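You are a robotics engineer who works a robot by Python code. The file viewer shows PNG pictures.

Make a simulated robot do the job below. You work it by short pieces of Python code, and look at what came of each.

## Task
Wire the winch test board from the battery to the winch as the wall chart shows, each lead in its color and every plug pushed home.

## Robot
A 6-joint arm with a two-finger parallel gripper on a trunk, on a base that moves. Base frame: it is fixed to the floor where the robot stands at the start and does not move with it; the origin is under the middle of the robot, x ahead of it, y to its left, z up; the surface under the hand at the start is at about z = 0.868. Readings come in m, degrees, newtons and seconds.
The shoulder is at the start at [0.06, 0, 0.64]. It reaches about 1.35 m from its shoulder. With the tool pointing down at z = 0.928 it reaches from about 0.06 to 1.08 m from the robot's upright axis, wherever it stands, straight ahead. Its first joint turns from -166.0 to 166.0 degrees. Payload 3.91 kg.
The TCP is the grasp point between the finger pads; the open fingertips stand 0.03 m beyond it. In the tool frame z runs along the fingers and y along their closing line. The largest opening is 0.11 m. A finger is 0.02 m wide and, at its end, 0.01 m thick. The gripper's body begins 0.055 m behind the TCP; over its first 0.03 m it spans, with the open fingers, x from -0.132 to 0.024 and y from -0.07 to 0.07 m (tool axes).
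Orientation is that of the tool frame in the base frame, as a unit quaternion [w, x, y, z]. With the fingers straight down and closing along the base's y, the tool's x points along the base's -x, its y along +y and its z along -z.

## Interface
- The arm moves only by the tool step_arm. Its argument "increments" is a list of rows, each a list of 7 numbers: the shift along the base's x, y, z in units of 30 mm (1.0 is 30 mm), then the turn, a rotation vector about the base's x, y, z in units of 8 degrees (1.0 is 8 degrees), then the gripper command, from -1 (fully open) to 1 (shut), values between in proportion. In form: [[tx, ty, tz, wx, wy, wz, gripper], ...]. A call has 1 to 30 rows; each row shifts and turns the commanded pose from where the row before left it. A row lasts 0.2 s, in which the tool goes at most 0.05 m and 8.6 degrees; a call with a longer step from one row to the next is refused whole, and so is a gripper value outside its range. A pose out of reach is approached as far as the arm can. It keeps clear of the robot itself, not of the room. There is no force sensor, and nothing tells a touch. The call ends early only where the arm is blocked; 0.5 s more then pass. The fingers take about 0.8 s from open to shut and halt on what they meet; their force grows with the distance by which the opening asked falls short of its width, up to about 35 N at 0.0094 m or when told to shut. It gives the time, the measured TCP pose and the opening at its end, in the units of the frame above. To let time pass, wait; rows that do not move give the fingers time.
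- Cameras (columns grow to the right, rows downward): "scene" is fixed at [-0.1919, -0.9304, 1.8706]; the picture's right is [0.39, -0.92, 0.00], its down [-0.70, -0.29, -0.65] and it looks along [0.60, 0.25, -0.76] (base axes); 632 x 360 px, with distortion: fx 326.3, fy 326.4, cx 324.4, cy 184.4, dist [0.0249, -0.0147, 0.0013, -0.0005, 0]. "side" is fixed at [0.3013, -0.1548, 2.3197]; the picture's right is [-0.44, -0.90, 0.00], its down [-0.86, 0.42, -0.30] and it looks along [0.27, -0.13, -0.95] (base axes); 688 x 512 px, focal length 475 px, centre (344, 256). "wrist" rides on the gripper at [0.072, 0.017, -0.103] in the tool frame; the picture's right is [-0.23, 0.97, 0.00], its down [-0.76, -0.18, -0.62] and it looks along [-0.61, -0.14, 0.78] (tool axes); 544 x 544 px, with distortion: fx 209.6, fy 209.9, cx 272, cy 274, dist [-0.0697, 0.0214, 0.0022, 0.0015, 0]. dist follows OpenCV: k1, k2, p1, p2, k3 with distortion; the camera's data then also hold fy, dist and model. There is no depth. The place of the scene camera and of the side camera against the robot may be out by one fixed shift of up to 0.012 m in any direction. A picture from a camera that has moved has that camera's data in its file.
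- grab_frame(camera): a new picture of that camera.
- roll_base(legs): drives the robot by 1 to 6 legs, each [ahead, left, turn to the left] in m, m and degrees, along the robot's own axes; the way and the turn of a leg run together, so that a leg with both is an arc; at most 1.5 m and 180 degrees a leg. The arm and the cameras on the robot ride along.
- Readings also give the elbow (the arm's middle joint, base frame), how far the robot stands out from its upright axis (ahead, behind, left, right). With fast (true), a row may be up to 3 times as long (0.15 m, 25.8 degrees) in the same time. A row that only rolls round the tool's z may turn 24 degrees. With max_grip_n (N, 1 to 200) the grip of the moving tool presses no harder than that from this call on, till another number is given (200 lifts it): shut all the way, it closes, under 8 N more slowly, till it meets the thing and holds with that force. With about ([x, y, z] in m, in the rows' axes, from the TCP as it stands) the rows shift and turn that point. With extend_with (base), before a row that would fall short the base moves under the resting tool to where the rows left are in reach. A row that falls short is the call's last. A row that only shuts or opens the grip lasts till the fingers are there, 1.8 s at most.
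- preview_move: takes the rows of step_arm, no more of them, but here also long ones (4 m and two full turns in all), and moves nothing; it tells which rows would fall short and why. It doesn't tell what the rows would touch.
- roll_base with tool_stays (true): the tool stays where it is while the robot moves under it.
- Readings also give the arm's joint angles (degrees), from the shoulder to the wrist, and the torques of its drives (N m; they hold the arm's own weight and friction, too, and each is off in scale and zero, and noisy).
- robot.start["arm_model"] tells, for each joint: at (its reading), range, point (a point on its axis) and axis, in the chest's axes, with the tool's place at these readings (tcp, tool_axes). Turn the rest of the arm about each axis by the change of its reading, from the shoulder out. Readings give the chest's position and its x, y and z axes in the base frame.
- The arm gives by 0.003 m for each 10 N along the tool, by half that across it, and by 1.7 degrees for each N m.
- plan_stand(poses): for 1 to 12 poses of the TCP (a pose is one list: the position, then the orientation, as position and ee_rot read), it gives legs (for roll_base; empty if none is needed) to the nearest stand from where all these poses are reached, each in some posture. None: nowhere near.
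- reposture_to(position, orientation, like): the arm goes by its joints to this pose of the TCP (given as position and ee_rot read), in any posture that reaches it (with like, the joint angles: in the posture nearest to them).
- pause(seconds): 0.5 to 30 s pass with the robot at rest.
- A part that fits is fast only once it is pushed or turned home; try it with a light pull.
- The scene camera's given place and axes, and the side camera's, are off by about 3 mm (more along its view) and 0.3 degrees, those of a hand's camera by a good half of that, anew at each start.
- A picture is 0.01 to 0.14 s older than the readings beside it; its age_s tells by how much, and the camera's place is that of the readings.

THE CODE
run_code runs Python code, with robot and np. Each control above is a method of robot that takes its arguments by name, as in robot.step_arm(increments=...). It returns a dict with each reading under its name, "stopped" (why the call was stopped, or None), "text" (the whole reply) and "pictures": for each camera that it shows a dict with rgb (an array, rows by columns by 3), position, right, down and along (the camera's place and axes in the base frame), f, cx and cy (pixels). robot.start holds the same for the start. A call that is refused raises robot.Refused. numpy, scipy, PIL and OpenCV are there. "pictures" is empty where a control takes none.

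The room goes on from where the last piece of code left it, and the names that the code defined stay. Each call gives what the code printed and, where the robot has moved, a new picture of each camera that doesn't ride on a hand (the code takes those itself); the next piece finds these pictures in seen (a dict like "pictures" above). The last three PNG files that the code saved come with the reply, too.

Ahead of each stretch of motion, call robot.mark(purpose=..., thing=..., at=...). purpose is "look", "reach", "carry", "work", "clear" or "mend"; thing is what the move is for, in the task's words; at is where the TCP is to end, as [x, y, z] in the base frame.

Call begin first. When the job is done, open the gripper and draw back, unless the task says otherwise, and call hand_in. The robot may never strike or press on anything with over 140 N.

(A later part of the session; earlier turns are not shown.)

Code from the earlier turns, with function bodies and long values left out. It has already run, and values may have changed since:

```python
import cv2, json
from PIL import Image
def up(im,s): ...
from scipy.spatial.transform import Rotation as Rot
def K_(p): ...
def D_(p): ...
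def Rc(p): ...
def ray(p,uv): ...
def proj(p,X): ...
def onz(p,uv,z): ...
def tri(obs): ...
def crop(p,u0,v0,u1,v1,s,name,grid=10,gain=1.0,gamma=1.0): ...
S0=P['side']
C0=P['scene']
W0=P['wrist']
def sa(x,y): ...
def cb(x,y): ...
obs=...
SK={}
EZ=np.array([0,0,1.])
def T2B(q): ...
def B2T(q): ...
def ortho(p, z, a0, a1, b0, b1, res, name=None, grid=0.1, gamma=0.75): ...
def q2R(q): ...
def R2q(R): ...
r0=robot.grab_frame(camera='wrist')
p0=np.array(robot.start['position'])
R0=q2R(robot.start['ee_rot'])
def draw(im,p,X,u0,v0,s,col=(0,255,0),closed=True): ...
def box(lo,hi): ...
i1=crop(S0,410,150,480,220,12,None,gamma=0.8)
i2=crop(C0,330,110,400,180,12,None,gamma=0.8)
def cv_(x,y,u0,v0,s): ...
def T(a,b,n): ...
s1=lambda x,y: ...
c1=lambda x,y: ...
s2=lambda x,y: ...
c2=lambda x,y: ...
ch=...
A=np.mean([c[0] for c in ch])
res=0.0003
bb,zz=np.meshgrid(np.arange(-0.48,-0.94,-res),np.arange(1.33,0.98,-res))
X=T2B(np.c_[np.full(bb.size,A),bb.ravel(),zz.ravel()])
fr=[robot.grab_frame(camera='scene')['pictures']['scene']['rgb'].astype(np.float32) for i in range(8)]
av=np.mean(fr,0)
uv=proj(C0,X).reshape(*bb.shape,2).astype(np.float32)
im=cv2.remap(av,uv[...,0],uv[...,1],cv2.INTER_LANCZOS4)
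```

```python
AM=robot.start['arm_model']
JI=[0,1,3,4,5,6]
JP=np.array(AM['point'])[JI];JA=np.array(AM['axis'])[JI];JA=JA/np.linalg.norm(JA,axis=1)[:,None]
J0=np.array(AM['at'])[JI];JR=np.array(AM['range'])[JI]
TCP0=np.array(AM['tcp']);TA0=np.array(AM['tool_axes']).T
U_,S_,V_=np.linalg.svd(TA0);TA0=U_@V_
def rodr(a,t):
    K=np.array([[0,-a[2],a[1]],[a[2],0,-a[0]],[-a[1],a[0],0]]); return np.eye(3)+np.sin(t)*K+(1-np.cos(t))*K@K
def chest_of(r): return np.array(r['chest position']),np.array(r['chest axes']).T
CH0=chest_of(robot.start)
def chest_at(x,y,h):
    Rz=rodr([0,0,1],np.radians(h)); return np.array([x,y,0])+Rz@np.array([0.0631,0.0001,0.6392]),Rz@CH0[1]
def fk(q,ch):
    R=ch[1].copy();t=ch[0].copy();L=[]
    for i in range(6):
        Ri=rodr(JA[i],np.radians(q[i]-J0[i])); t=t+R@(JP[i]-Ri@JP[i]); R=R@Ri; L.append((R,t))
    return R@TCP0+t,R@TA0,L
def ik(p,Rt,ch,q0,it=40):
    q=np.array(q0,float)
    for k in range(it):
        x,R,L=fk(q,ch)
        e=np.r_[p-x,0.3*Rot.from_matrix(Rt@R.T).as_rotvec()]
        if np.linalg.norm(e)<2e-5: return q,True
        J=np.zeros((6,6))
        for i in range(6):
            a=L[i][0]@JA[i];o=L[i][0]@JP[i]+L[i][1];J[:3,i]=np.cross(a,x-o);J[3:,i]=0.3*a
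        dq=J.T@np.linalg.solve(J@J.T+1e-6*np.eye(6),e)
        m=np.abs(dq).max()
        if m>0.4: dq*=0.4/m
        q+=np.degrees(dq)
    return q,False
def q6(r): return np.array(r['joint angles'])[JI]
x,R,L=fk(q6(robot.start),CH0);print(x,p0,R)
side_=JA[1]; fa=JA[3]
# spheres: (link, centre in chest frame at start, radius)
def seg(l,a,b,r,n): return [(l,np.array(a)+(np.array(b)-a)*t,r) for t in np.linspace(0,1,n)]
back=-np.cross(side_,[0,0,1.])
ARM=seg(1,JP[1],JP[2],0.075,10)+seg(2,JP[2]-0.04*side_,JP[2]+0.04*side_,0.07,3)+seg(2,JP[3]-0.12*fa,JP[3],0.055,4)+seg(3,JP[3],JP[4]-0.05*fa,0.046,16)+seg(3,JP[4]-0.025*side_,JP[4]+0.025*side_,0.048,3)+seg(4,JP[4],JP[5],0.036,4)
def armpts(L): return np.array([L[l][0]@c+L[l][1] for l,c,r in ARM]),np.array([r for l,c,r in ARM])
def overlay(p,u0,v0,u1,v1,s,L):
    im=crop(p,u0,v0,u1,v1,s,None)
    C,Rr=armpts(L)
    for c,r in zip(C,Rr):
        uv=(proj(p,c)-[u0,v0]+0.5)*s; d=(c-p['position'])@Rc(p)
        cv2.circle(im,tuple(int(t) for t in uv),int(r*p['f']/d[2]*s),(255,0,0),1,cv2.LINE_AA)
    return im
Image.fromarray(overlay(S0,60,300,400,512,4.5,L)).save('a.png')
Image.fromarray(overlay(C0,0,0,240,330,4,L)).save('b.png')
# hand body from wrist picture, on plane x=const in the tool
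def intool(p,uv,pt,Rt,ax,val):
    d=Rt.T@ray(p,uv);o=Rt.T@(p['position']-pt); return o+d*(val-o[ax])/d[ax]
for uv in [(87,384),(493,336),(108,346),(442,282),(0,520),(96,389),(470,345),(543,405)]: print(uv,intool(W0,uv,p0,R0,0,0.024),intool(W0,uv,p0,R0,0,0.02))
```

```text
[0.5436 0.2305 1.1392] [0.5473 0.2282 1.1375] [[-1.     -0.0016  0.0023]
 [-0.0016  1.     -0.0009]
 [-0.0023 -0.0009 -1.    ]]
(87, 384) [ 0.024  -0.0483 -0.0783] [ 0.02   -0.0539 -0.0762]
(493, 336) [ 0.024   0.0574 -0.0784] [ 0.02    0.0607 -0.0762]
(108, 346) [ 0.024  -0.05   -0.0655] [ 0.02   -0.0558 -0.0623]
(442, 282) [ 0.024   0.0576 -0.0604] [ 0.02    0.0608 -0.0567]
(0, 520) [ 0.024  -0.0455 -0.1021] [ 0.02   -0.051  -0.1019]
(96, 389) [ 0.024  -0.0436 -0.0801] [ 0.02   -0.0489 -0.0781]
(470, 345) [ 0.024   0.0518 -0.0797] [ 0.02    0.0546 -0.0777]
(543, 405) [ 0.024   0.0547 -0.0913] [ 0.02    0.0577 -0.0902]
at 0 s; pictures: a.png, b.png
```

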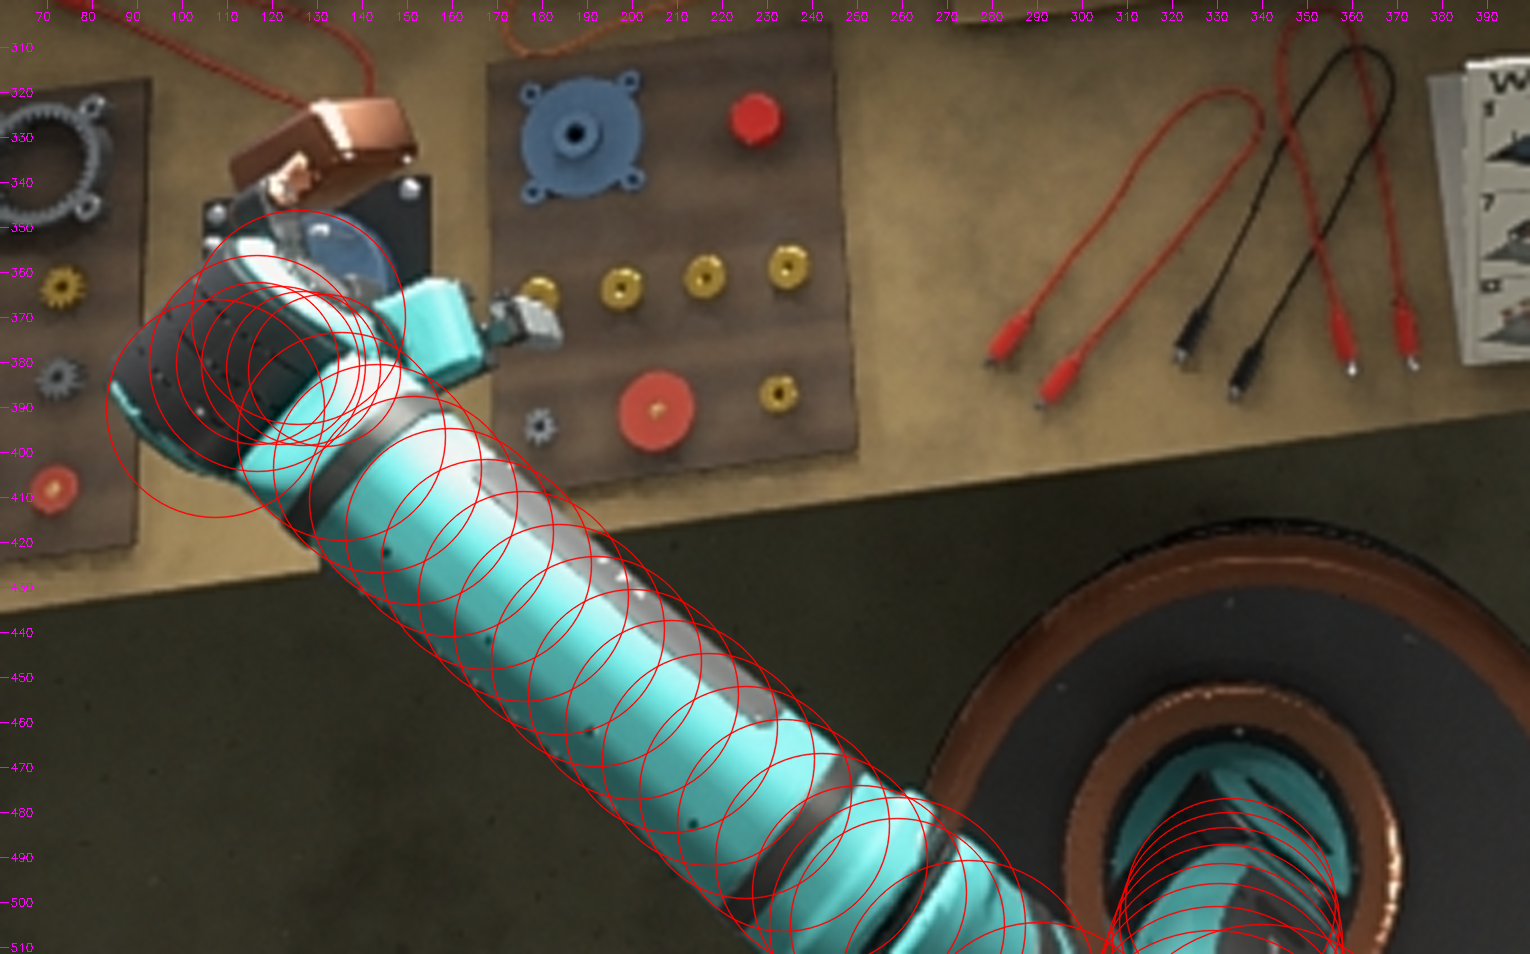

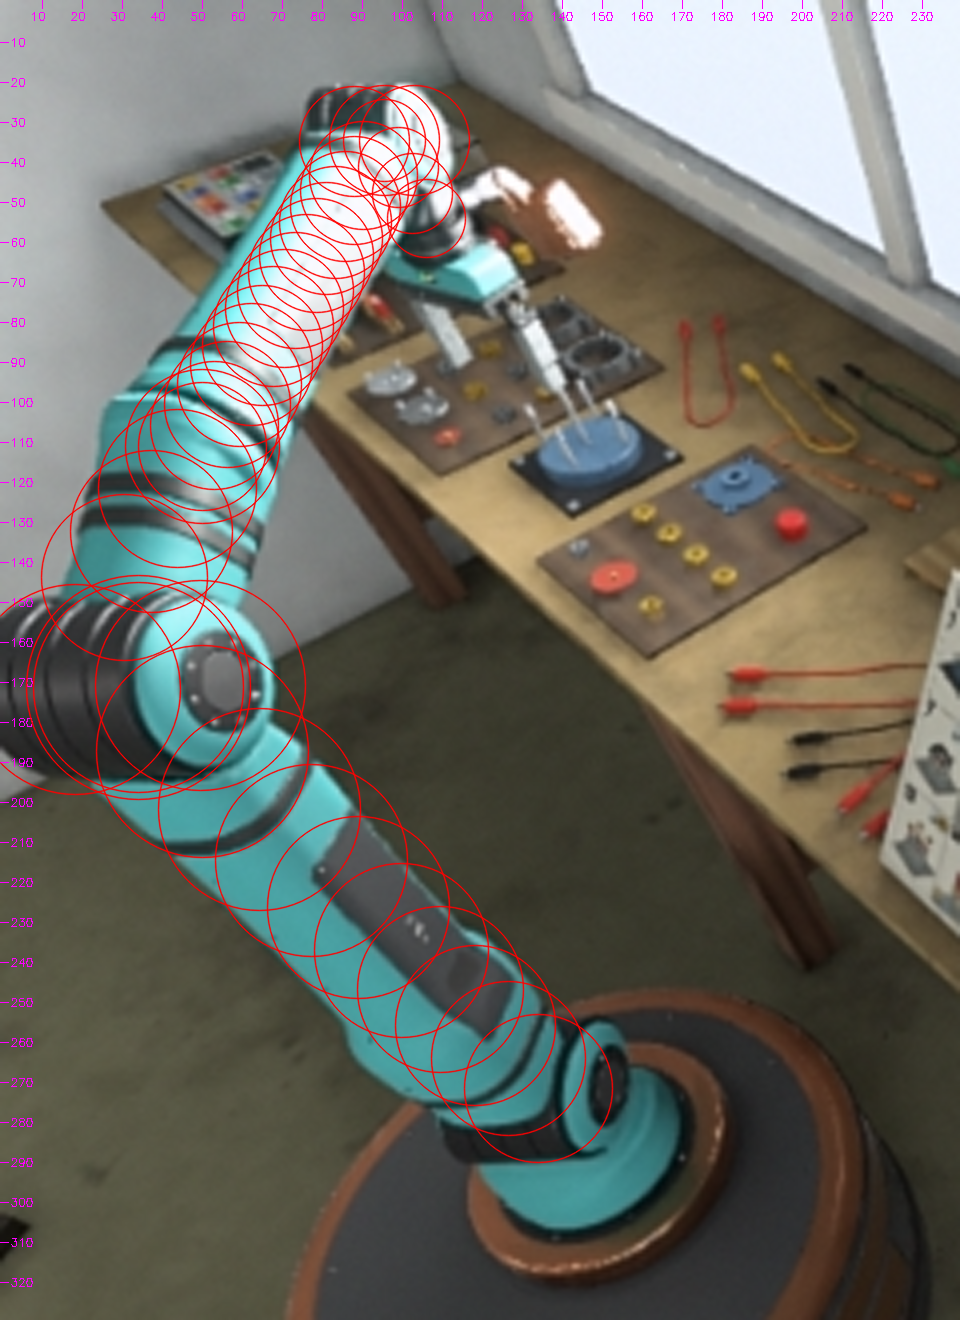

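```python
s3=lambda x,y:cv_(x,y,80,310,10); c3=lambda x,y:cv_(x,y,80,15,12)
for n,a,b in [('A',(510,122),(722,355)),('B',(684,118),(852,525)),('C',(728,240),(770,572)),('D',(570,243),(672,385)),('brk',(465,255),(635,385)),('ftipR',(1040,660),(715,990))]:
    X,e=tri([(S0,s3(*a)),(C0,c3(*b))]); print(n,R0.T@(X-p0),e)
# lead lengths from the 1 mm top view
def ol(pts): 
    pts=np.array(pts,float); return np.linalg.norm(np.diff(pts,axis=0),axis=1).sum()/1000
print('redA',ol([(768,572),(797,543),(860,470),(905,422),(935,409),(958,414),(967,435),(950,462),(890,512),(830,572),(801,599)]))
print('black1',ol([(895,583),(915,550),(960,475),(1005,410),(1032,392),(1052,400),(1058,420),(1040,458),(990,520),(948,575),(927,611)]))
print('redB',ol([(1005,605),(1000,562),(985,470),(981,410),(990,373),(1015,360),(1035,378),(1043,440),(1045,560),(1046,606)]))
print('black2',ol([(390,152),(430,151),(560,146),(615,148),(636,170),(630,190),(590,197),(430,196),(388,196)]))
print('green',ol([(703,156),(660,147),(560,130),(490,132),(458,150),(455,172),(485,188),(560,192),(655,195),(698,198)]))
print('yellow',ol([(300,199),(345,207),(450,226),(515,230),(536,255),(525,278),(495,286),(400,262),(337,248),(292,243)]))
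print('orange',ol([(690,225),(645,235),(540,256),(480,268),(457,295),(465,320),(490,327),(560,302),(660,277),(703,268)]))
print('redC',ol([(158,196),(200,217),(270,260),(335,288),(363,315),(365,338),(345,350),(320,340),(250,297),(175,255),(138,234)]))
print('blue',ol([(1615,591),(1626,548),(1648,450),(1655,385),(1672,362),(1695,359),(1716,385),(1700,440),(1670,558),(1658,599)]))
```

```text
A [-0.1231 -0.0302 -0.1231] [array([-0.3,  1.1]), array([ 0.7, -0.2])]
B [-0.1265 -0.0495 -0.0675] [array([-0.2,  0.6]), array([ 0.4, -0.1])]
C [-0.0928 -0.0488 -0.0686] [array([-0.3,  1.4]), array([ 0.8, -0.3])]
D [-0.0926 -0.0369 -0.1275] [array([ 0.1, -0.3]), array([-0.1,  0. ])]
brk [-0.1014 -0.0111 -0.119 ] [array([-0.1,  0.6]), array([ 0.3, -0.1])]
ftipR [ 0.0061 -0.0581  0.0274] [array([ 0.1, -0.7]), array([-0.4,  0.1])]
redA 0.5167982050814979
black1 0.5125567725813236
redB 0.5183433643020181
black2 0.5190503996306192
green 0.5215722334140694
yellow 0.5145252734904413
orange 0.523383731055282
redC 0.5227734243502737
blue 0.5171705137636218
at 0 s; pictures: none, as the robot has not moved
```

```python
ZT=0.868
SOCK={k:B2T(SK[k]) for k in list(obs)[:20]}
BOX={'table':([0.357,-0.907,0.76],[0.95,1.9,ZT]),'wall':([0.944,-3,0],[1.2,3,3]),'sill':([0.894,-0.45,0.954],[0.95,1.4,1.002]),
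'frame':([0.91,-0.42,1.0],[0.95,-0.37,2.2]),'mull':([0.91,0.44,1.0],[0.95,0.50,2.2]),'board':([0.66,-0.876,0.86],[0.913,0.137,0.876]),
'battery':([0.785,-0.032,0.87],[0.856,0.117,0.971]),'breaker':([0.812,-0.153,0.87],[0.868,-0.07,0.917]),'connector':([0.682,-0.256,0.87],[0.782,-0.149,0.913]),
'contactor':([0.73,-0.471,0.87],[0.875,-0.322,0.929]),'winch':([0.795,-0.85,0.87],[0.885,-0.525,0.965]),'wbox':([0.815,-0.638,0.87],[0.864,-0.548,0.982]),
'receiver':([0.672,-0.667,0.87],[0.743,-0.535,0.909]),'tray':([0.385,0.218,0.86],[0.675,0.455,0.905]),'gbase':([0.46,0.495,0.86],[0.60,0.645,0.975]),'tray2':([0.385,0.68,0.86],[0.69,1.0,0.905])}
cBL=np.array([0.3915,-0.1764,0.866]);cBR=np.array([0.3805,-0.600,0.866]);cTL=np.array([0.5424,-0.1790,1.128])
cu=(cBR-cBL);cL1=np.linalg.norm(cu);cu/=cL1;cw=cTL-cBL;cw-=cu*(cw@cu);cL2=np.linalg.norm(cw);cw/=cL2;cn=np.cross(cu,cw)
def dbox(X,lo,hi):
    d=np.maximum(np.array(lo)-X,X-np.array(hi)); return np.linalg.norm(np.maximum(d,0),axis=1)+np.minimum(d.max(1),0)
PLUGGED=[]
def envdist(X,plugged=None,skip=()):
    D={k:dbox(X,*v) for k,v in BOX.items() if k not in skip}
    D['card']=dbox((X-cBL)@np.c_[cu,cw,cn],[-0.002,0,-0.004],[cL1+0.002,cL2+0.002,0.004])
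    for k in (PLUGGED if plugged is None else plugged):
        s=SOCK[k]; D['plug '+k]=dbox(X,s+[0,0,0],s+[1e-4,1e-4,0.045])-0.008
    return D
def gridbox(lo,hi,n): return np.array(np.meshgrid(*[np.linspace(lo[i],hi[i],n[i]) for i in range(3)])).reshape(3,-1).T
HP=[('housing',gridbox([-.132,-.047,-.128],[-.09,.047,-.061],(3,6,4)),0.0),('body',gridbox([-.024,-.06,-.12],[.024,.06,-.055],(3,7,4)),0.0),
    ('cam',np.array([[.072,.018,-.104]]),0.010),('brk',np.array([[-.04,0,-.14],[-.07,0,-.14],[-.095,0,-.13]]),0.02),('fing',gridbox([-.01,-.028,-.05],[.01,.028,-.02],(2,2,3)),0.0)]
HX=np.vstack([h[1] for h in HP]);HR=np.concatenate([[h[2]]*len(h[1]) for h in HP]);HN=sum([[h[0]]*len(h[1]) for h in HP],[])
AN=['upper']*10+['elbow']*7+['fore']*16+['wrist']*7
def clear_hand(p,R,plugged=None,skip=()):
    D=envdist(B2T(HX@R.T+p),plugged,skip); best=(9,'')
    for k,d in D.items():
        i=np.argmin(d-HR)
        if d[i]-HR[i]<best[0]: best=(d[i]-HR[i],HN[i]+'/'+k)
    return best
def clear_arm(L,plugged=None):
    C,Rr=armpts(L); D=envdist(B2T(C),plugged); best=(9,'')
    for k,d in D.items():
        i=np.argmin(d-Rr)
        if d[i]-Rr[i]<best[0]: best=(d[i]-Rr[i],AN[i]+'/'+k)
    return best
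L1=np.linalg.norm(JP[2]-JP[1]);L2=np.linalg.norm(JP[4]-JP[2]);LT=np.linalg.norm(TCP0-JP[4])
def wrap(a): return (a+180)%360-180
def ik_all(p,R,ch):
    w=ch[1].T@(p-R[:,2]*LT-ch[0])-JP[1]
    d=np.hypot(w[0],w[1]);D=np.linalg.norm(w)
    if D>L1+L2-0.004: return []
    j1=-np.degrees(np.arctan2(w[1],w[0]))
    el=np.degrees(np.arctan2(w[2],d)+np.arccos((L1*L1+D*D-L2*L2)/(2*L1*D)))
    j2=90-el-4.32; inner=np.degrees(np.arccos((L1*L1+L2*L2-D*D)/(2*L1*L2))); j4=88.01+(101.27-inner)
    q=np.array([j1,j2,j4,J0[3],J0[4],J0[5]]); _,_,L=fk(q,ch); R3=L[2][0]
    ax=R3@JA[3]; sd=R3@JA[4]; sd=sd-ax*(sd@ax); sd/=np.linalg.norm(sd); dn=np.cross(sd,ax)
    z=R[:,2]; j6=np.degrees(np.arccos(np.clip(z@ax,-1,1))); j5=np.degrees(np.arctan2(z@np.cross(ax,dn),z@dn))
    out=[]
    for a5,a6 in((j5,j6),(wrap(j5+180),-j6)):
        q=np.array([j1,j2,j4,a5,a6,0.]); _,Rq,_=fk(q,ch)
        q[5]=np.degrees(np.arctan2(R[:,0]@Rq[:,1],R[:,0]@Rq[:,0])); out.append(q)
    return out
def jmargin(q): return np.minimum(q-JR[:,0],JR[:,1]-q).min()
print(ik_all(p0,R0,CH0),q6(robot.start))
TH=55.
def Rplug(avec,up,th=TH):
    # tool attitude for a plug pointing along avec, hand on the side 'up' of it
    avec=np.array(avec,float);avec/=np.linalg.norm(avec);up=np.array(up,float);up=up-avec*(up@avec);up/=np.linalg.norm(up)
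    t=np.radians(th); z=np.sin(t)*avec-np.cos(t)*up; x=-np.cos(t)*avec-np.sin(t)*up
    return np.c_[x,np.cross(z,x),z]
def az(psi): return T2B([np.cos(np.radians(psi)),np.sin(np.radians(psi)),0])
def gpt(th=TH,h=0.0065):   # middle of the pad's contact line, in the tool
    t=np.radians(th); dn=np.array([np.sin(t),0,np.cos(t)]); fw=np.array([-np.cos(t),0,np.sin(t)])
    return np.array([0.01,0,0.03])-h*dn+fw*0.5*(h/np.tan(t)-h*np.tan(t))
print(gpt())
def ins_pose(k,psi,th=TH,lift=0):
    R=Rplug([0,0,-1],az(psi),th); return T2B(SOCK[k])+[0,0,0.018+lift]-R@gpt(th),R
ORDER=[('bat+','bBAT'),('bAUX','cIN+'),('bat-','cIN-'),('cOUT+','B+'),('cOUT-','B-'),('MA','wA'),('MB','wB'),('rIN','kIN'),('rCOM','kCOM'),('rOUT','kOUT')]
done=[]
for pr in ORDER:
    for k in pr:
        pl=done+[x for x in pr if x!=k]
        print('%6s'%k,' '.join('%4d'%round(1000*clear_hand(*ins_pose(k,psi),pl)[0]) for psi in range(60,301,15)))
    done+=list(pr)
print('      ',' '.join('%4d'%psi for psi in range(60,301,15)))
```

```text
[array([-24.9381,  -4.4536,  87.9309,  -0.0289,  96.568 ,  24.9359]), array([ -24.9381,   -4.4536,   87.9309,  179.9711,  -96.568 , -155.0595])] [-25.3  -4.7  88.   -0.1  96.6  25.2]
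[0.006  0.     0.0243]
  bat+  -28  -23   16   23   24   32   44   44   44   44   44   44   44   41   16  -23  -28
  bBAT  -45  -21  -35  -32  -32   -7   -1    9   14   14   14   14   13    1  -15  -21  -45
  bAUX  -48  -21  -33  -33  -34   -9    2    8   11   11   11   11    9   -2  -17  -21  -48
  cIN+  -25  -23  -25   12   46   48   48   48   48   47   40   38    7   -4   -4   -4  -10
  bat-  -28  -22   16   43   46   46   46   46   46   46   34   18   23   19   16  -22  -28
  cIN-  -13  -13   16   29   37   45   48   47   46   47   47   45   37    5   -5   -5   -5
 cOUT+  -13   -3    4   12    1    1   11   11   19   29   36   26    4   -8   -8   -8  -13
    B+  -54  -22  -10   -3    1    1    4   25   28   20    9    9    3   -4   -7  -19  -54
 cOUT-    0    3    8   12    1    1   12   18   26   35   44   44   33    2   -9   -9   -9
    B-  -23  -15   -3   -2   -2    1    4   27   44   41   26   17   15   -4    3   -4  -12
    MA  -55  -23  -11   -4    8    8    8   18   26   25   17   -4  -23  -28  -28  -28  -55
    wA  -44  -16    0   32   46   47   47   46   45   45   45   39   25   25   25    0  -44
    MB  -23  -16   18   18   13   14   26   41   44   28   28   16    2  -24  -28  -28  -28
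    wB  -44    0    2    9    0    2    6   12   20   29   37   39   26   26   26    0  -44
   rIN  -11  -11  -11    1   31   45   45   45   45   45   45   38   35   32   14  -21  -38
   kIN  -11   -1   -4    0   -4    4   37   46   46   46   46   38   25   17   -4    0   -6
  rCOM  -11  -11  -11    1    1    2    5   12   20   28   36   44   42   32   14  -21  -38
  kCOM  -12   -7   -2   -1   -2   -1    6   12   21   29   36   28   -2    0  -23  -27  -28
  rOUT  -23   -8   -6    5    1    2    6   12   20   28   36   44   42   32   14  -21  -38
  kOUT  -12    9   19    9   -2    0    7   13   22   30   33    4   -2    0  -24  -28  -28
         60   75   90  105  120  135  150  165  180  195  210  225  240  255  270  285  300
at 0 s; pictures: none, as the robot has not moved
```

```python
def chest_T(a,b,h=0):  # base centre in bench axes
    x=T2B([a,b,0]); return chest_at(x[0],x[1],h)
def best_ins(k,ch,pl,psis=range(105,271,15),th=TH):
    best=(-9,None,'',None)
    for psi in psis:
        p,R=ins_pose(k,psi,th); ch_,hn=clear_hand(p,R,pl)
        if ch_<0.005: continue
        for q in ik_all(p,R,ch):
            if jmargin(q)<4 or abs(q[4])<15: continue
            ca,an=clear_arm(fk(q,ch)[2],pl)
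            sc=min(ca,ch_+0.02)
            if sc>best[0]: best=(sc,psi,an if ca<ch_+0.02 else hn,q)
    return best
PL={}
done=[]
for pr in ORDER:
    for k in pr: PL[k]=done+[x for x in pr if x!=k]
    done+=list(pr)
ks=sum([list(p) for p in ORDER],[])
print('stand        ',' '.join('%8s'%k for k in ks))
for a,b in [(0,0.4),(0,0),(0.1,0.05),(0.15,0.0),(0.0,-0.3),(0.15,-0.3),(0.2,-0.35),(0.15,-0.5),(0,-0.9),(0.05,-1.1),(0.2,-1.2),(0.4,-1.28)]:
    ch=chest_T(a,b)
    print('%5.2f %5.2f  '%(a,b),' '.join('%4d@%3s'%(max(-99,round(1000*r[0])),r[1] or '') for r in [best_ins(k,ch,PL[k]) for k in ks]))
```

```text
stand             bat+     bBAT     bAUX     cIN+     bat-     cIN-    cOUT+       B+    cOUT-       B-       MA       wA       MB       wB      rIN      kIN     rCOM     kCOM     rOUT     kOUT
 0.00  0.40     64@210   34@180   31@180   66@120   66@135   57@120   32@105    0@165   32@105  -27@165  -99@     -99@     -25@120  -99@     -99@     -32@150  -99@     -45@180  -99@       9@105
 0.00  0.00     64@210   34@180   31@180   68@135   66@150   61@135   32@105   -4@165   32@105  -10@210   -2@120    9@120   -2@105    5@150  -30@120  -13@225  -41@150  -18@210  -30@105   -3@105
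 0.10  0.05     64@210   34@180   31@180   68@135   66@150   58@135   32@105    7@165   32@105    1@240   13@120   25@120   13@105   16@150  -22@120   -1@255  -38@150   -9@225  -19@105    7@105
 0.15  0.00     64@210   34@180   31@180   68@135   66@150   59@135   32@105   16@225   32@105   13@240   23@120   17@150   21@105    9@150  -17@120   12@255  -33@150    0@225   -8@105   12@105
 0.00 -0.30     64@150   25@165    3@165   31@105   66@150   36@105    0@105    5@225    0@105    3@240    8@120   35@120    7@105   32@165  -17@270    2@255  -17@240   -9@225    3@240    1@105
 0.15 -0.30     64@165   18@165   12@240   23@105   60@195   24@105    1@105   17@225   -6@105   13@240   21@120   49@120   19@105   43@195    3@270   12@255    3@270   -5@225    3@270    7@105
 0.20 -0.35     28@225   15@240   14@240   11@105   15@225    8@105    1@105   16@225  -12@105   13@240   22@120   33@150   19@105   29@165    8@270   10@255    2@270   -7@225    4@255    6@105
 0.15 -0.50     37@225   17@240   16@240    5@105   25@210   -4@105    4@105   15@225   -8@105   11@240   24@120   52@105   21@105   49@225    3@270    9@255   16@270   -9@225   33@270   10@105
 0.00 -0.90    -99@     -49@195  -44@240  -31@240  -99@     -32@240  -36@210   -7@225  -31@240   -5@240   -4@195   65@210    6@225   59@225   55@240   -2@255   64@225   -9@225   64@225  -16@195
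 0.05 -1.10    -99@     -99@     -99@     -47@210  -99@     -46@210  -45@210  -22@210  -46@225    5@240   30@210   65@180   10@210   59@225   55@240   12@255   62@240  -19@210   64@225  -10@210
 0.20 -1.20    -99@     -99@     -99@     -50@225  -99@     -49@225  -42@225   29@225  -47@210   29@225   45@195   67@150   45@210   57@210   55@240   37@255   62@240   22@225   62@240   14@210
 0.40 -1.28    -99@     -99@     -99@     -10@240  -99@      -2@240   24@225   40@195   17@240   46@210   46@180   67@150   55@180   59@225   55@240   51@225   64@225   48@225   64@225   45@210
at 0 s; pictures: none, as the robot has not moved
```

```python
from scipy.interpolate import PchipInterpolator, CubicSpline
from scipy.spatial.transform import RotationSpline, Slerp
def Rplug(avec,up,th,s):
    avec=np.array(avec,float);avec/=np.linalg.norm(avec);up=np.array(up,float);up=up-avec*(up@avec);up/=np.linalg.norm(up)
    t=np.radians(th); z=np.sin(t)*avec-np.cos(t)*up; x=s*(np.cos(t)*avec+np.sin(t)*up)
    return np.c_[x,np.cross(z,x),z]
def gpt(th,s,h=0.0065):
    t=np.radians(th); dn=np.array([-s*np.sin(t),0,np.cos(t)]); fw=np.array([s*np.cos(t),0,np.sin(t)])
    return np.array([-s*0.01,0,0.03])-h*dn+fw*0.5*(min(h/np.tan(t),0.02*np.cos(t))-h*np.tan(t))
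def ins_pose(k,psi,th,s,lift=0):
    R=Rplug([0,0,-1],az(psi),th,s); return T2B(SOCK[k])+[0,0,0.018+lift]-R@gpt(th,s),R
def pick_pose(c,psi,th,s,lift=0):   # c: grip point on the plug's axis (bench axes), psi: where its pin points
    R=Rplug(az(psi),EZ,th,s); return T2B(c)+[0,0,lift]-R@gpt(th,s),R
HSEL=np.array([n in('housing','brk','cam') for n in HN])
def clear_self(p,R,L):
    C,Rr=armpts(L); X=HX[HSEL]@R.T+p
    return (np.linalg.norm(X[:,None]-C[None,:33],axis=2)-Rr[None,:33]-HR[HSEL][:,None]).min()
def evalpose(p,R,ch,pl=None):
    out=[]
    for q in ik_all(p,R,ch):
        L=fk(q,ch)[2]; ca=clear_arm(L,pl)
        out.append('q=%s jm=%.0f arm=%.0f %s self=%.0f'%(np.round(q).astype(int),jmargin(q),ca[0]*1e3,ca[1],clear_self(p,R,L)*1e3))
    h=clear_hand(p,R,pl); return 'hand=%.0f %s | '%(h[0]*1e3,h[1])+' | '.join(out)
ST=dict(robot.start); CMD=[p0.copy(),R0.copy(),-1.0]; LOG=[]
def gcmd(w): return float(np.clip(1-2*w/0.11,-1,1))
def pose_of(r): return np.array(r['position']),q2R(r['ee_rot'])
def plan(wps,v=0.045,w=8.0,ease=True):
    # wps: list of (p,R,g); a smooth path from the commanded pose through them
    Pp=np.array([CMD[0]]+[x[0] for x in wps]);Rr=Rot.from_matrix([CMD[1]]+[x[1] for x in wps]);G=np.array([CMD[2]]+[x[2] for x in wps])
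    dt=[max(np.linalg.norm(Pp[i+1]-Pp[i])/v,np.degrees((Rr[i+1]*Rr[i].inv()).magnitude())/w,0.05) for i in range(len(wps))]
    t=np.r_[0,np.cumsum(dt)]
    if len(wps)>1:
        fpT=PchipInterpolator(t,B2T(Pp)); fp=lambda s:T2B(fpT(s))
    else: fp=lambda s:Pp[0]+np.outer(s/t[1],Pp[1]-Pp[0])
    fr=Slerp(t,Rr); s=np.linspace(0,t[-1],600); X=fp(s);Q=fr(np.clip(s,0,t[-1]))
    c=np.r_[0,np.cumsum(np.maximum(np.linalg.norm(np.diff(X,axis=0),axis=1)/v,np.degrees((Q[1:]*Q[:-1].inv()).magnitude())/w)+1e-9)]
    n=int(np.ceil(c[-1]+(1.0 if ease and c[-1]>2 else -1e-3))); n=max(n,1); wt=np.ones(n)
    if ease and n>3: wt[0]=0.55;wt[-1]=0.45
    u=np.interp(np.cumsum(wt)/wt.sum()*c[-1],c,s); u=np.clip(u,0,t[-1])
    return [(x,R,g) for x,R,g in zip(fp(u),fr(u).as_matrix(),np.interp(u,t,G))]
def rows_of(path):
    rows=[];p,R=CMD[0],CMD[1]
    for x,Rn,g in path:
        rows.append([*((x-p)/0.03),*(np.degrees(Rot.from_matrix(Rn@R.T).as_rotvec())/8),float(np.clip(g,-1,1))]);p,R=x,Rn
    return [[float(v) for v in r] for r in rows]
def check(path,q=None,ch=None,skip=(),verbose=True):
    q=q6(ST) if q is None else q; ch=chest_of(ST) if ch is None else ch
    mh=(9,'',0);ma=(9,'',0);ms=9;jm=999;dq=0;m6=999
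    for i,(x,R,g) in enumerate(path):
        qn,ok=ik(x,R,ch,q)
        if not ok: print('IK fails at',i);return None
        dq=max(dq,np.abs(qn-q).max());q=qn;L=fk(q,ch)[2]
        h=clear_hand(x,R,None,skip);a=clear_arm(L)
        if h[0]<mh[0]: mh=(*h,i)
        if a[0]<ma[0]: ma=(*a,i)
        ms=min(ms,clear_self(x,R,L));jm=min(jm,jmargin(q));m6=min(m6,abs(q[4]))
    if verbose: print('n=%d hand %.0f %s@%d arm %.0f %s@%d self %.0f jm %.0f dq %.0f min|j6| %.0f q'%(len(path),mh[0]*1e3,mh[1],mh[2],ma[0]*1e3,ma[1],ma[2],ms*1e3,jm,dq,m6),np.round(q))
    return dict(q=q,hand=mh[0],arm=ma[0],self=ms,jm=jm,dq=dq,m6=m6)
def report(r):
    p,R=pose_of(r)
    print('t=%.1f'%r['time_s'],'TCP(bench)',B2T(p),'err mm',np.round(B2T(p-CMD[0])*1e3,1),'deg',np.round(B2T(np.degrees(Rot.from_matrix(R@CMD[1].T).as_rotvec())),2),'open',r['opening'],'q',q6(r),'stopped',r['stopped'])
def run(path,**kw):
    global ST
    while path:
        n=len(path); m=n if n<=30 else int(np.ceil(n/np.ceil(n/30)))
        part,path=path[:m],path[m:]
        r=robot.step_arm(increments=rows_of(part),**kw); ST=r
        CMD[:]=[part[-1][0].copy(),part[-1][1].copy(),float(part[-1][2])]; LOG.append((CMD[0].copy(),CMD[1].copy(),{k:v for k,v in r.items() if k!='pictures'}))
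        if r['stopped']:
            print('STOPPED',r['text']); CMD[0],CMD[1]=pose_of(r); report(r); return False
    report(r); return True
SHOTS=[]
def shot():
    p=robot.grab_frame(camera='wrist')['pictures']['wrist']; p['tcp'],p['R']=pose_of(ST); p['open']=ST['opening']; p['cmd']=(CMD[0].copy(),CMD[1].copy()); p['id']=len(SHOTS); SHOTS.append(p); return p
W0=shot()
cA=np.array([0.421,0.079,ZT+0.0075])
for th,s in[(30,1),(25,1),(55,-1)]:
    print(th,s,gpt(th,s),evalpose(*pick_pose(cA,135,th,s),CH0))
    for psi in(120,150,180,210): print('   bat+',psi,evalpose(*ins_pose('bat+',psi,th,s),CH0))
```

```text
30 1 [-0.0035  0.      0.0262] hand=19 housing/table | q=[ 22 -12 123  20  92  39] jm=23 arm=105 wrist/card self=39 | q=[  22  -12  123 -160  -92 -141] jm=4 arm=105 wrist/card self=40
   bat+ 120 hand=15 cam/battery | q=[  7  10  96 -64  66  96] jm=49 arm=62 wrist/battery self=36 | q=[  7  10  96 116 -66 -84] jm=48 arm=62 wrist/battery self=36
   bat+ 150 hand=29 fing/battery | q=[ 12   2 106 -64  35  79] jm=41 arm=86 wrist/battery self=52 | q=[  12    2  106  116  -35 -101] jm=41 arm=86 wrist/battery self=52
   bat+ 180 hand=29 fing/battery | q=[ 22   0 109  13  12 -15] jm=38 arm=98 wrist/battery self=58 | q=[  22    0  109 -167  -12  165] jm=-3 arm=98 wrist/battery self=58
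   bat+ 210 hand=30 fing/battery | q=[ 31   3 105  65  40 -83] jm=42 arm=43 fore/card self=51 | q=[  31    3  105 -115  -40   97] jm=42 arm=43 fore/card self=51
25 1 [-0.0023  0.      0.0264] hand=32 housing/table | q=[ 20 -14 124  17  89  41] jm=23 arm=117 wrist/card self=41 | q=[  20  -14  124 -163  -89 -139] jm=1 arm=117 wrist/card self=41
   bat+ 120 hand=9 cam/battery | q=[  6  11  98 -70  67 101] jm=48 arm=52 wrist/battery self=34 | q=[  6  11  98 110 -67 -79] jm=48 arm=52 wrist/battery self=34
   bat+ 150 hand=26 fing/battery | q=[ 12   2 108 -75  35  90] jm=39 arm=80 wrist/battery self=51 | q=[ 12   2 108 105 -35 -90] jm=39 arm=80 wrist/battery self=51
   bat+ 180 hand=26 fing/battery | q=[ 22  -1 111  33   5 -34] jm=36 arm=95 wrist/battery self=57 | q=[  22   -1  111 -147   -5  146] jm=17 arm=95 wrist/battery self=57
   bat+ 210 hand=27 fing/battery | q=[ 32   3 107  75  40 -92] jm=40 arm=39 fore/card self=49 | q=[  32    3  107 -105  -40   88] jm=40 arm=39 fore/card self=49
55 -1 [0.006  0.     0.0243] hand=17 cam/table | q=[  27   -4  123   31  107 -147] jm=8 arm=68 wrist/table self=-9 | q=[  27   -4  123 -149 -107   33] jm=8 arm=68 wrist/table self=-9
   bat+ 120 hand=24 housing/battery | q=[  12   12   87  -34   70 -104] jm=45 arm=108 wrist/battery self=32 | q=[ 12  12  87 146 -70  76] jm=18 arm=108 wrist/battery self=32
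   bat+ 150 hand=44 fing/battery | q=[  16    6   94  -23   52 -137] jm=35 arm=113 wrist/battery self=34 | q=[ 16   6  94 157 -52  43] jm=7 arm=113 wrist/battery self=34
   bat+ 180 hand=44 fing/battery | q=[ 22   5  96   2  45 176] jm=-4 arm=116 wrist/battery self=34 | q=[  22    5   96 -178  -45   -4] jm=-14 arm=117 wrist/battery self=34
   bat+ 210 hand=44 fing/battery | q=[ 27   7  93  26  54 131] jm=41 arm=96 fore/card self=33 | q=[  27    7   93 -154  -54  -49] jm=10 arm=96 fore/card self=34
at 0 s; pictures: none, as the robot has not moved
```

```python
pg,Rg=pick_pose(cA,135,30,1)
g=gcmd(0.034)
path=plan([(T2B([0.45,0.16,1.06]),Slerp([0,1],Rot.from_matrix([R0,Rg]))(0.7).as_matrix(),0.0),(pg+[0,0,0.06],Rg,g)])
c=check(path)
robot.mark(purpose='reach',thing='first red lead, plug for battery +',at=[float(v) for v in pg])
run(path)
W=shot()
Image.fromarray(up(W['rgb'],2)).save('a.png')
ortho(W,ZT+0.0075,0.37,0.50,0.0,0.16,0.00015,'b.png',grid=0.01,gamma=1)
print(ST['text'])
```

```text
n=11 hand 79 housing/table@10 arm 110 wrist/card@10 self 34 jm 13 dq 5 min|j6| 97 q [ 22. -14. 118.  20.  98.  41.]
t=3.5 TCP(bench) [0.4272 0.0741 0.962 ] err mm [-0.9  2.3  2. ] deg [ 0.02 -0.23  0.16] open 0.0341 q [ 21.2 -14.4 118.   20.   98.5  41.5] stopped None
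time_s: 3.5
position: [0.4283, -0.0675, 0.962]
ee_rot: [-0.218, 0.509, 0.821, 0.137]
opening: 0.0341
joint angles: [21.2, -14.4, 0.0, 118.0, 20.0, 98.5, 41.5]
joint torques: [-0.65, -12.55, -0.3, -13.64, 0.39, 0.41, -0.01]
elbow: [-0.039, 0.0397, 1.2252]
joints allow a turn about the tool's z of: [130.0, -210.0]
robot x, y, heading: [-0.0026, 0.0021, 0.0]
stands out: [0.531, 0.305, 0.305, 0.305]
chest position: [0.0617, 0.0003, 0.6396]
chest axes: [[1.0, 0.0, -0.0017], [0.0, 1.0, 0.0002], [0.0017, -0.0002, 1.0]]
at 4 s; pictures: scene, side, a.png, b.png
```

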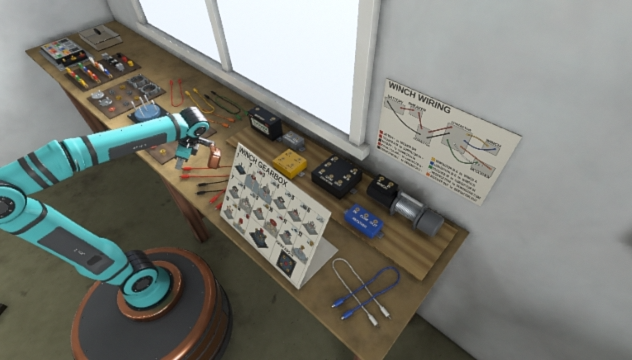

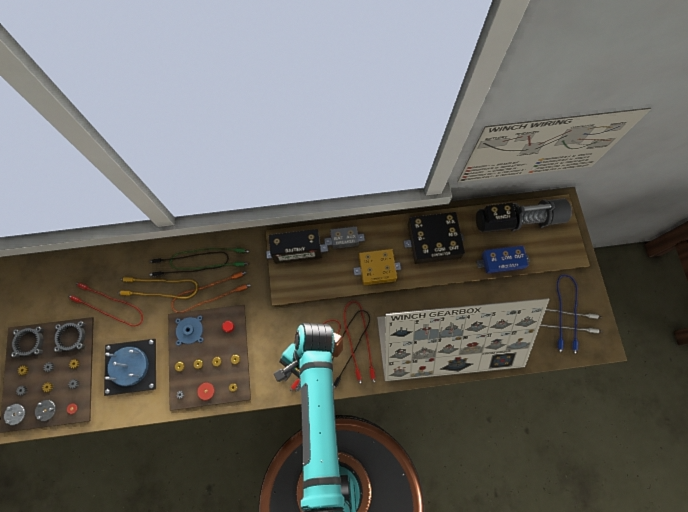

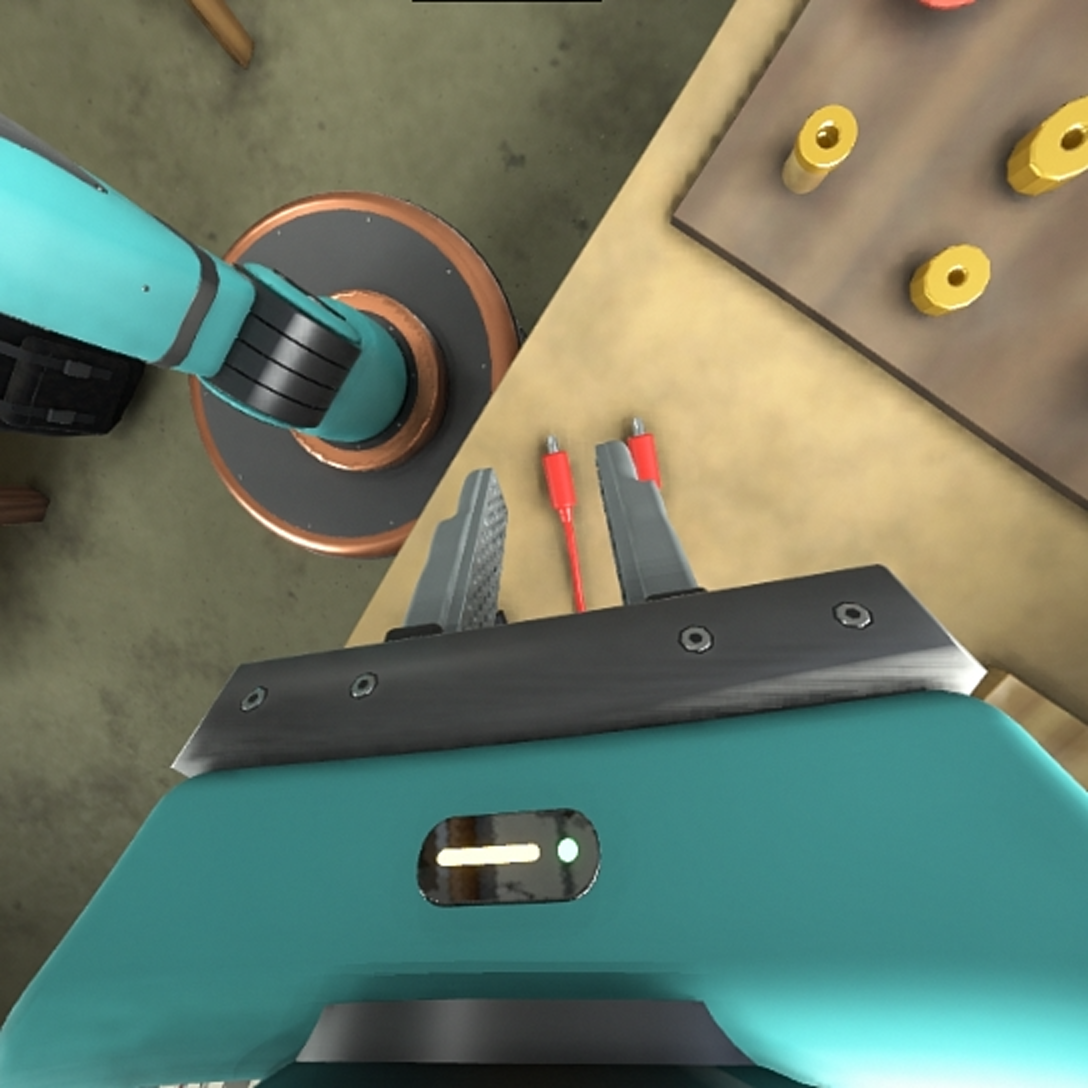

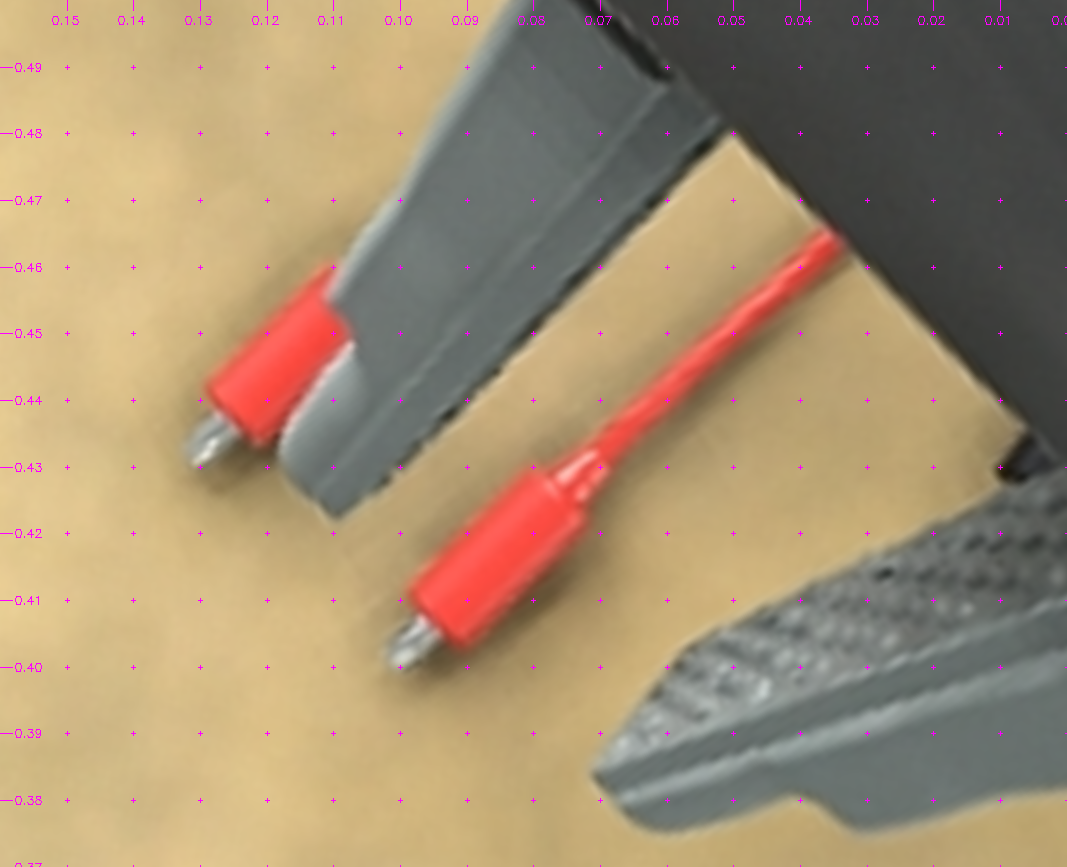

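```python
for W in SHOTS:
    print('by reading',W['R'].T@(W['position']-W['tcp']),' by cmd',W['cmd'][1].T@(W['position']-W['cmd'][0]))
    print(W['R'].T@Rc(W)); print(W['cmd'][1].T@Rc(W))
x,R,L=fk(q6(ST),CH0); print('fk',x,'cmd',CMD[0],'read',ST['position'])
C1=seen['scene'];S1=seen['side']
p,R=pose_of(ST)
im=crop(C1,160,95,240,185,10,None,gamma=0.8)
draw(im,C1,W['position'][None],160,95,10,(255,0,0))
for e in box([-.132,-.047,-.128],[-.09,.047,-.061]): draw(im,C1,e@R.T+p,160,95,10)
im2=crop(S1,265,310,355,400,10,None,gamma=0.8)
draw(im2,S1,W['position'][None],265,310,10,(255,0,0))
Image.fromarray(np.hstack([im,im2])).save('a.png')
im=crop(W,195,195,365,325,8,None)
for sy in(-1,1):
    X=np.array([[-.01,.017*sy,.03],[.01,.017*sy,.03],[.01,.017*sy,-.045],[-.01,.017*sy,-.045]])@R.T+p
    draw(im,W,X,195,195,8)
Image.fromarray(im).save('b.png')
```

```text
by reading [ 0.0716  0.019  -0.1041]  by cmd [ 0.0716  0.019  -0.1041]
[[-0.2277 -0.7622 -0.606 ]
 [ 0.9737 -0.1784 -0.1415]
 [-0.0002 -0.6223  0.7828]]
[[-0.2277 -0.7622 -0.606 ]
 [ 0.9737 -0.1784 -0.1415]
 [-0.0002 -0.6223  0.7828]]
by reading [ 0.0744  0.0165 -0.1046]  by cmd [ 0.0777  0.017  -0.1051]
[[-0.2291 -0.7608 -0.6072]
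 [ 0.9734 -0.181  -0.1405]
 [-0.003  -0.6232  0.782 ]]
[[-0.2253 -0.7599 -0.6098]
 [ 0.9743 -0.1788 -0.1372]
 [-0.0048 -0.625   0.7806]]
fk [ 0.4251 -0.0658  0.9637] cmd [ 0.4285 -0.0699  0.96  ] read [0.4283, -0.0675, 0.962]
at 4 s; pictures: a.png, b.png
```

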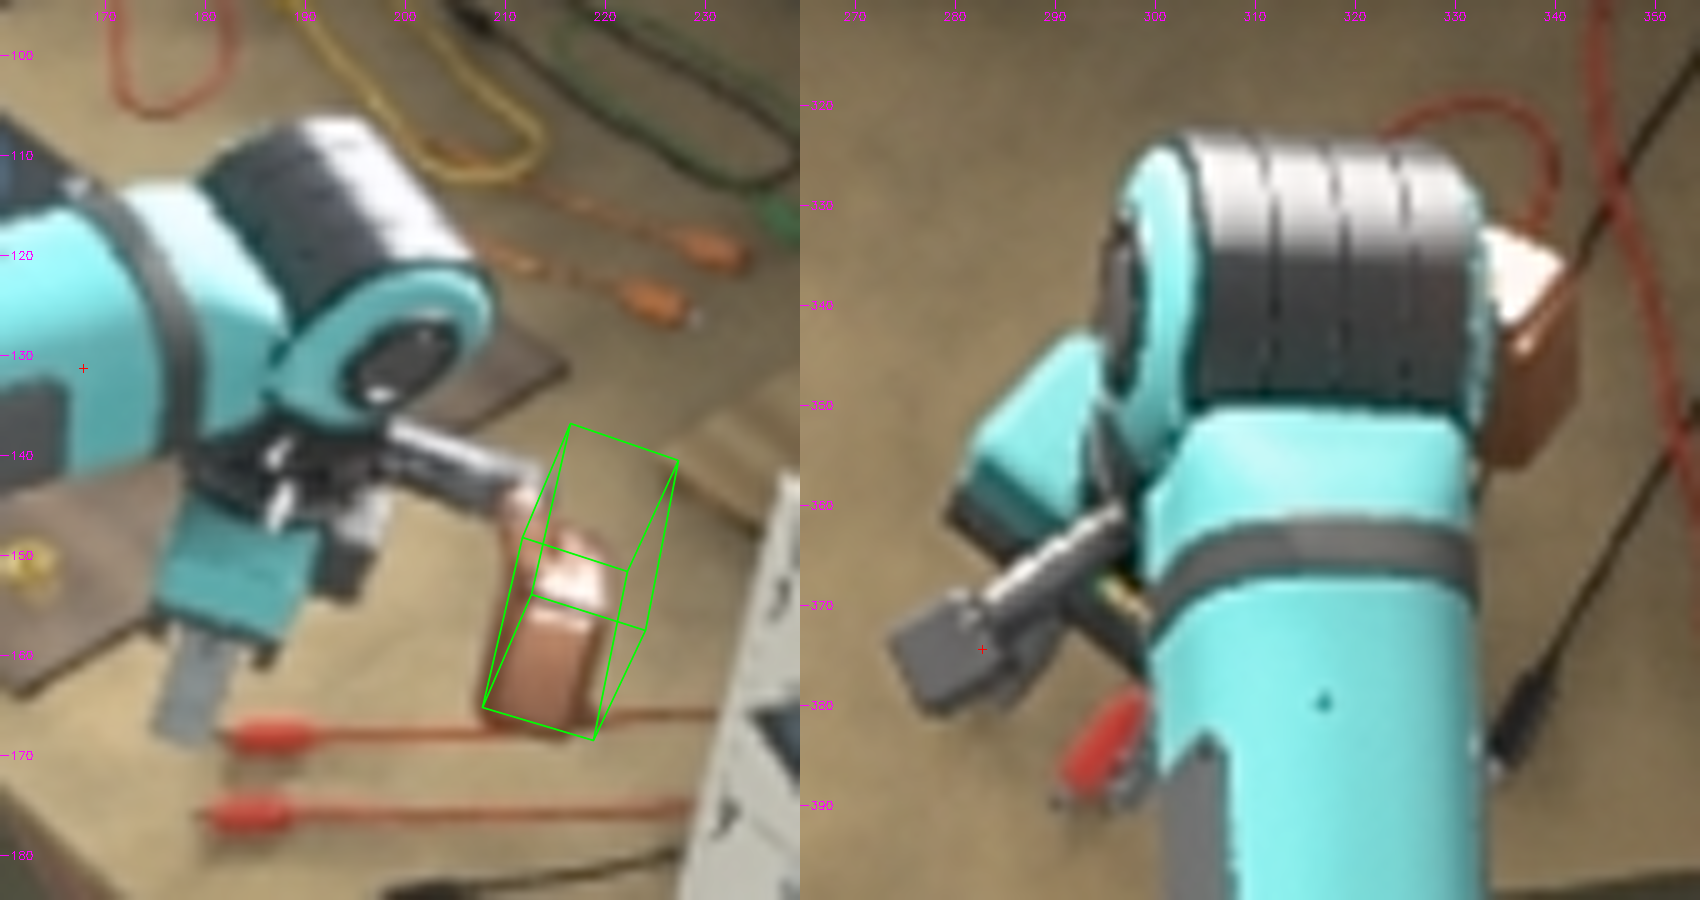

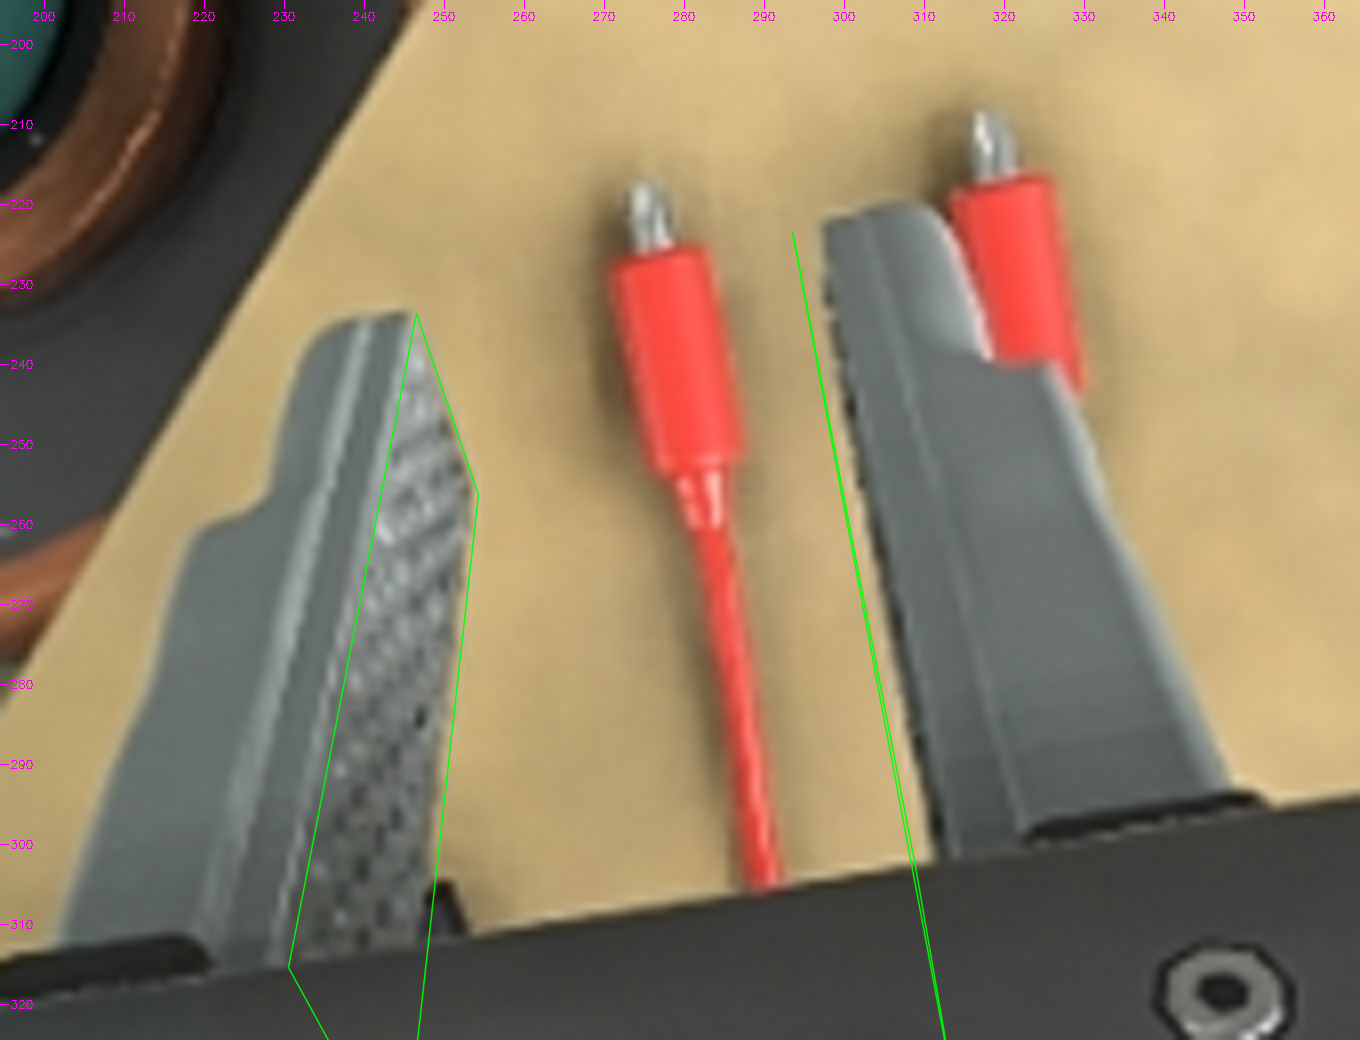

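```python
RCT=Rc(dict(right=[-0.2284,0.9736,-0.001],down=[-0.7615,-0.1795,-0.6228],along=[-0.6066,-0.141,0.7824]))
CT=np.array([0.072,0.017,-0.103])
WT=dict(position=CT,right=RCT[:,0],down=RCT[:,1],along=RCT[:,2],f=209.6,fy=209.9,cx=272.,cy=274.,dist=W0['dist'])
i1=crop(SHOTS[0],175,230,215,275,14,None,grid=5);i2=crop(SHOTS[0],340,200,380,245,14,None,grid=5)
i3=crop(SHOTS[1],222,222,262,267,14,None,grid=5);i4=crop(SHOTS[1],285,210,325,255,14,None,grid=5)
Image.fromarray(np.vstack([np.hstack([i1,i2]),np.hstack([i3,i4])])).save('a.png')
# triangulate things seen in both wrist pictures and in the side picture
for n,a,b,c in [('P2 tip',(77.3,116.0),(275.2,216.8),None),('P1 tip',(107.2,141.8),(318,208),None),('P2 front',(76.7,122),(276.7,226.4),None),('tray corner',(159,117.5),(336,108),None),('bush',(187,150.5),(413.3,67.0),None)]:
    X,e=tri([(SHOTS[0],np.array(a)),(SHOTS[1],np.array(b))]); print(n,B2T(X),e)
```

```text
P2 tip [0.398  0.1017 0.8713] [array([1.1, 1.6]), array([-1.7, -0.6])]
P1 tip [0.4286 0.1325 0.8703] [array([0.8, 1.8]), array([-2.2, -1. ])]
P2 front [0.405  0.0947 0.8683] [array([0.6, 0.9]), array([-1. , -0.4])]
tray corner [0.3899 0.2206 0.8677] [array([0.4, 1. ]), array([-1.2, -0.5])]
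bush [0.4284 0.2647 0.8906] [array([0.3, 1.4]), array([-2.2, -0.7])]
at 4 s; pictures: a.png
```

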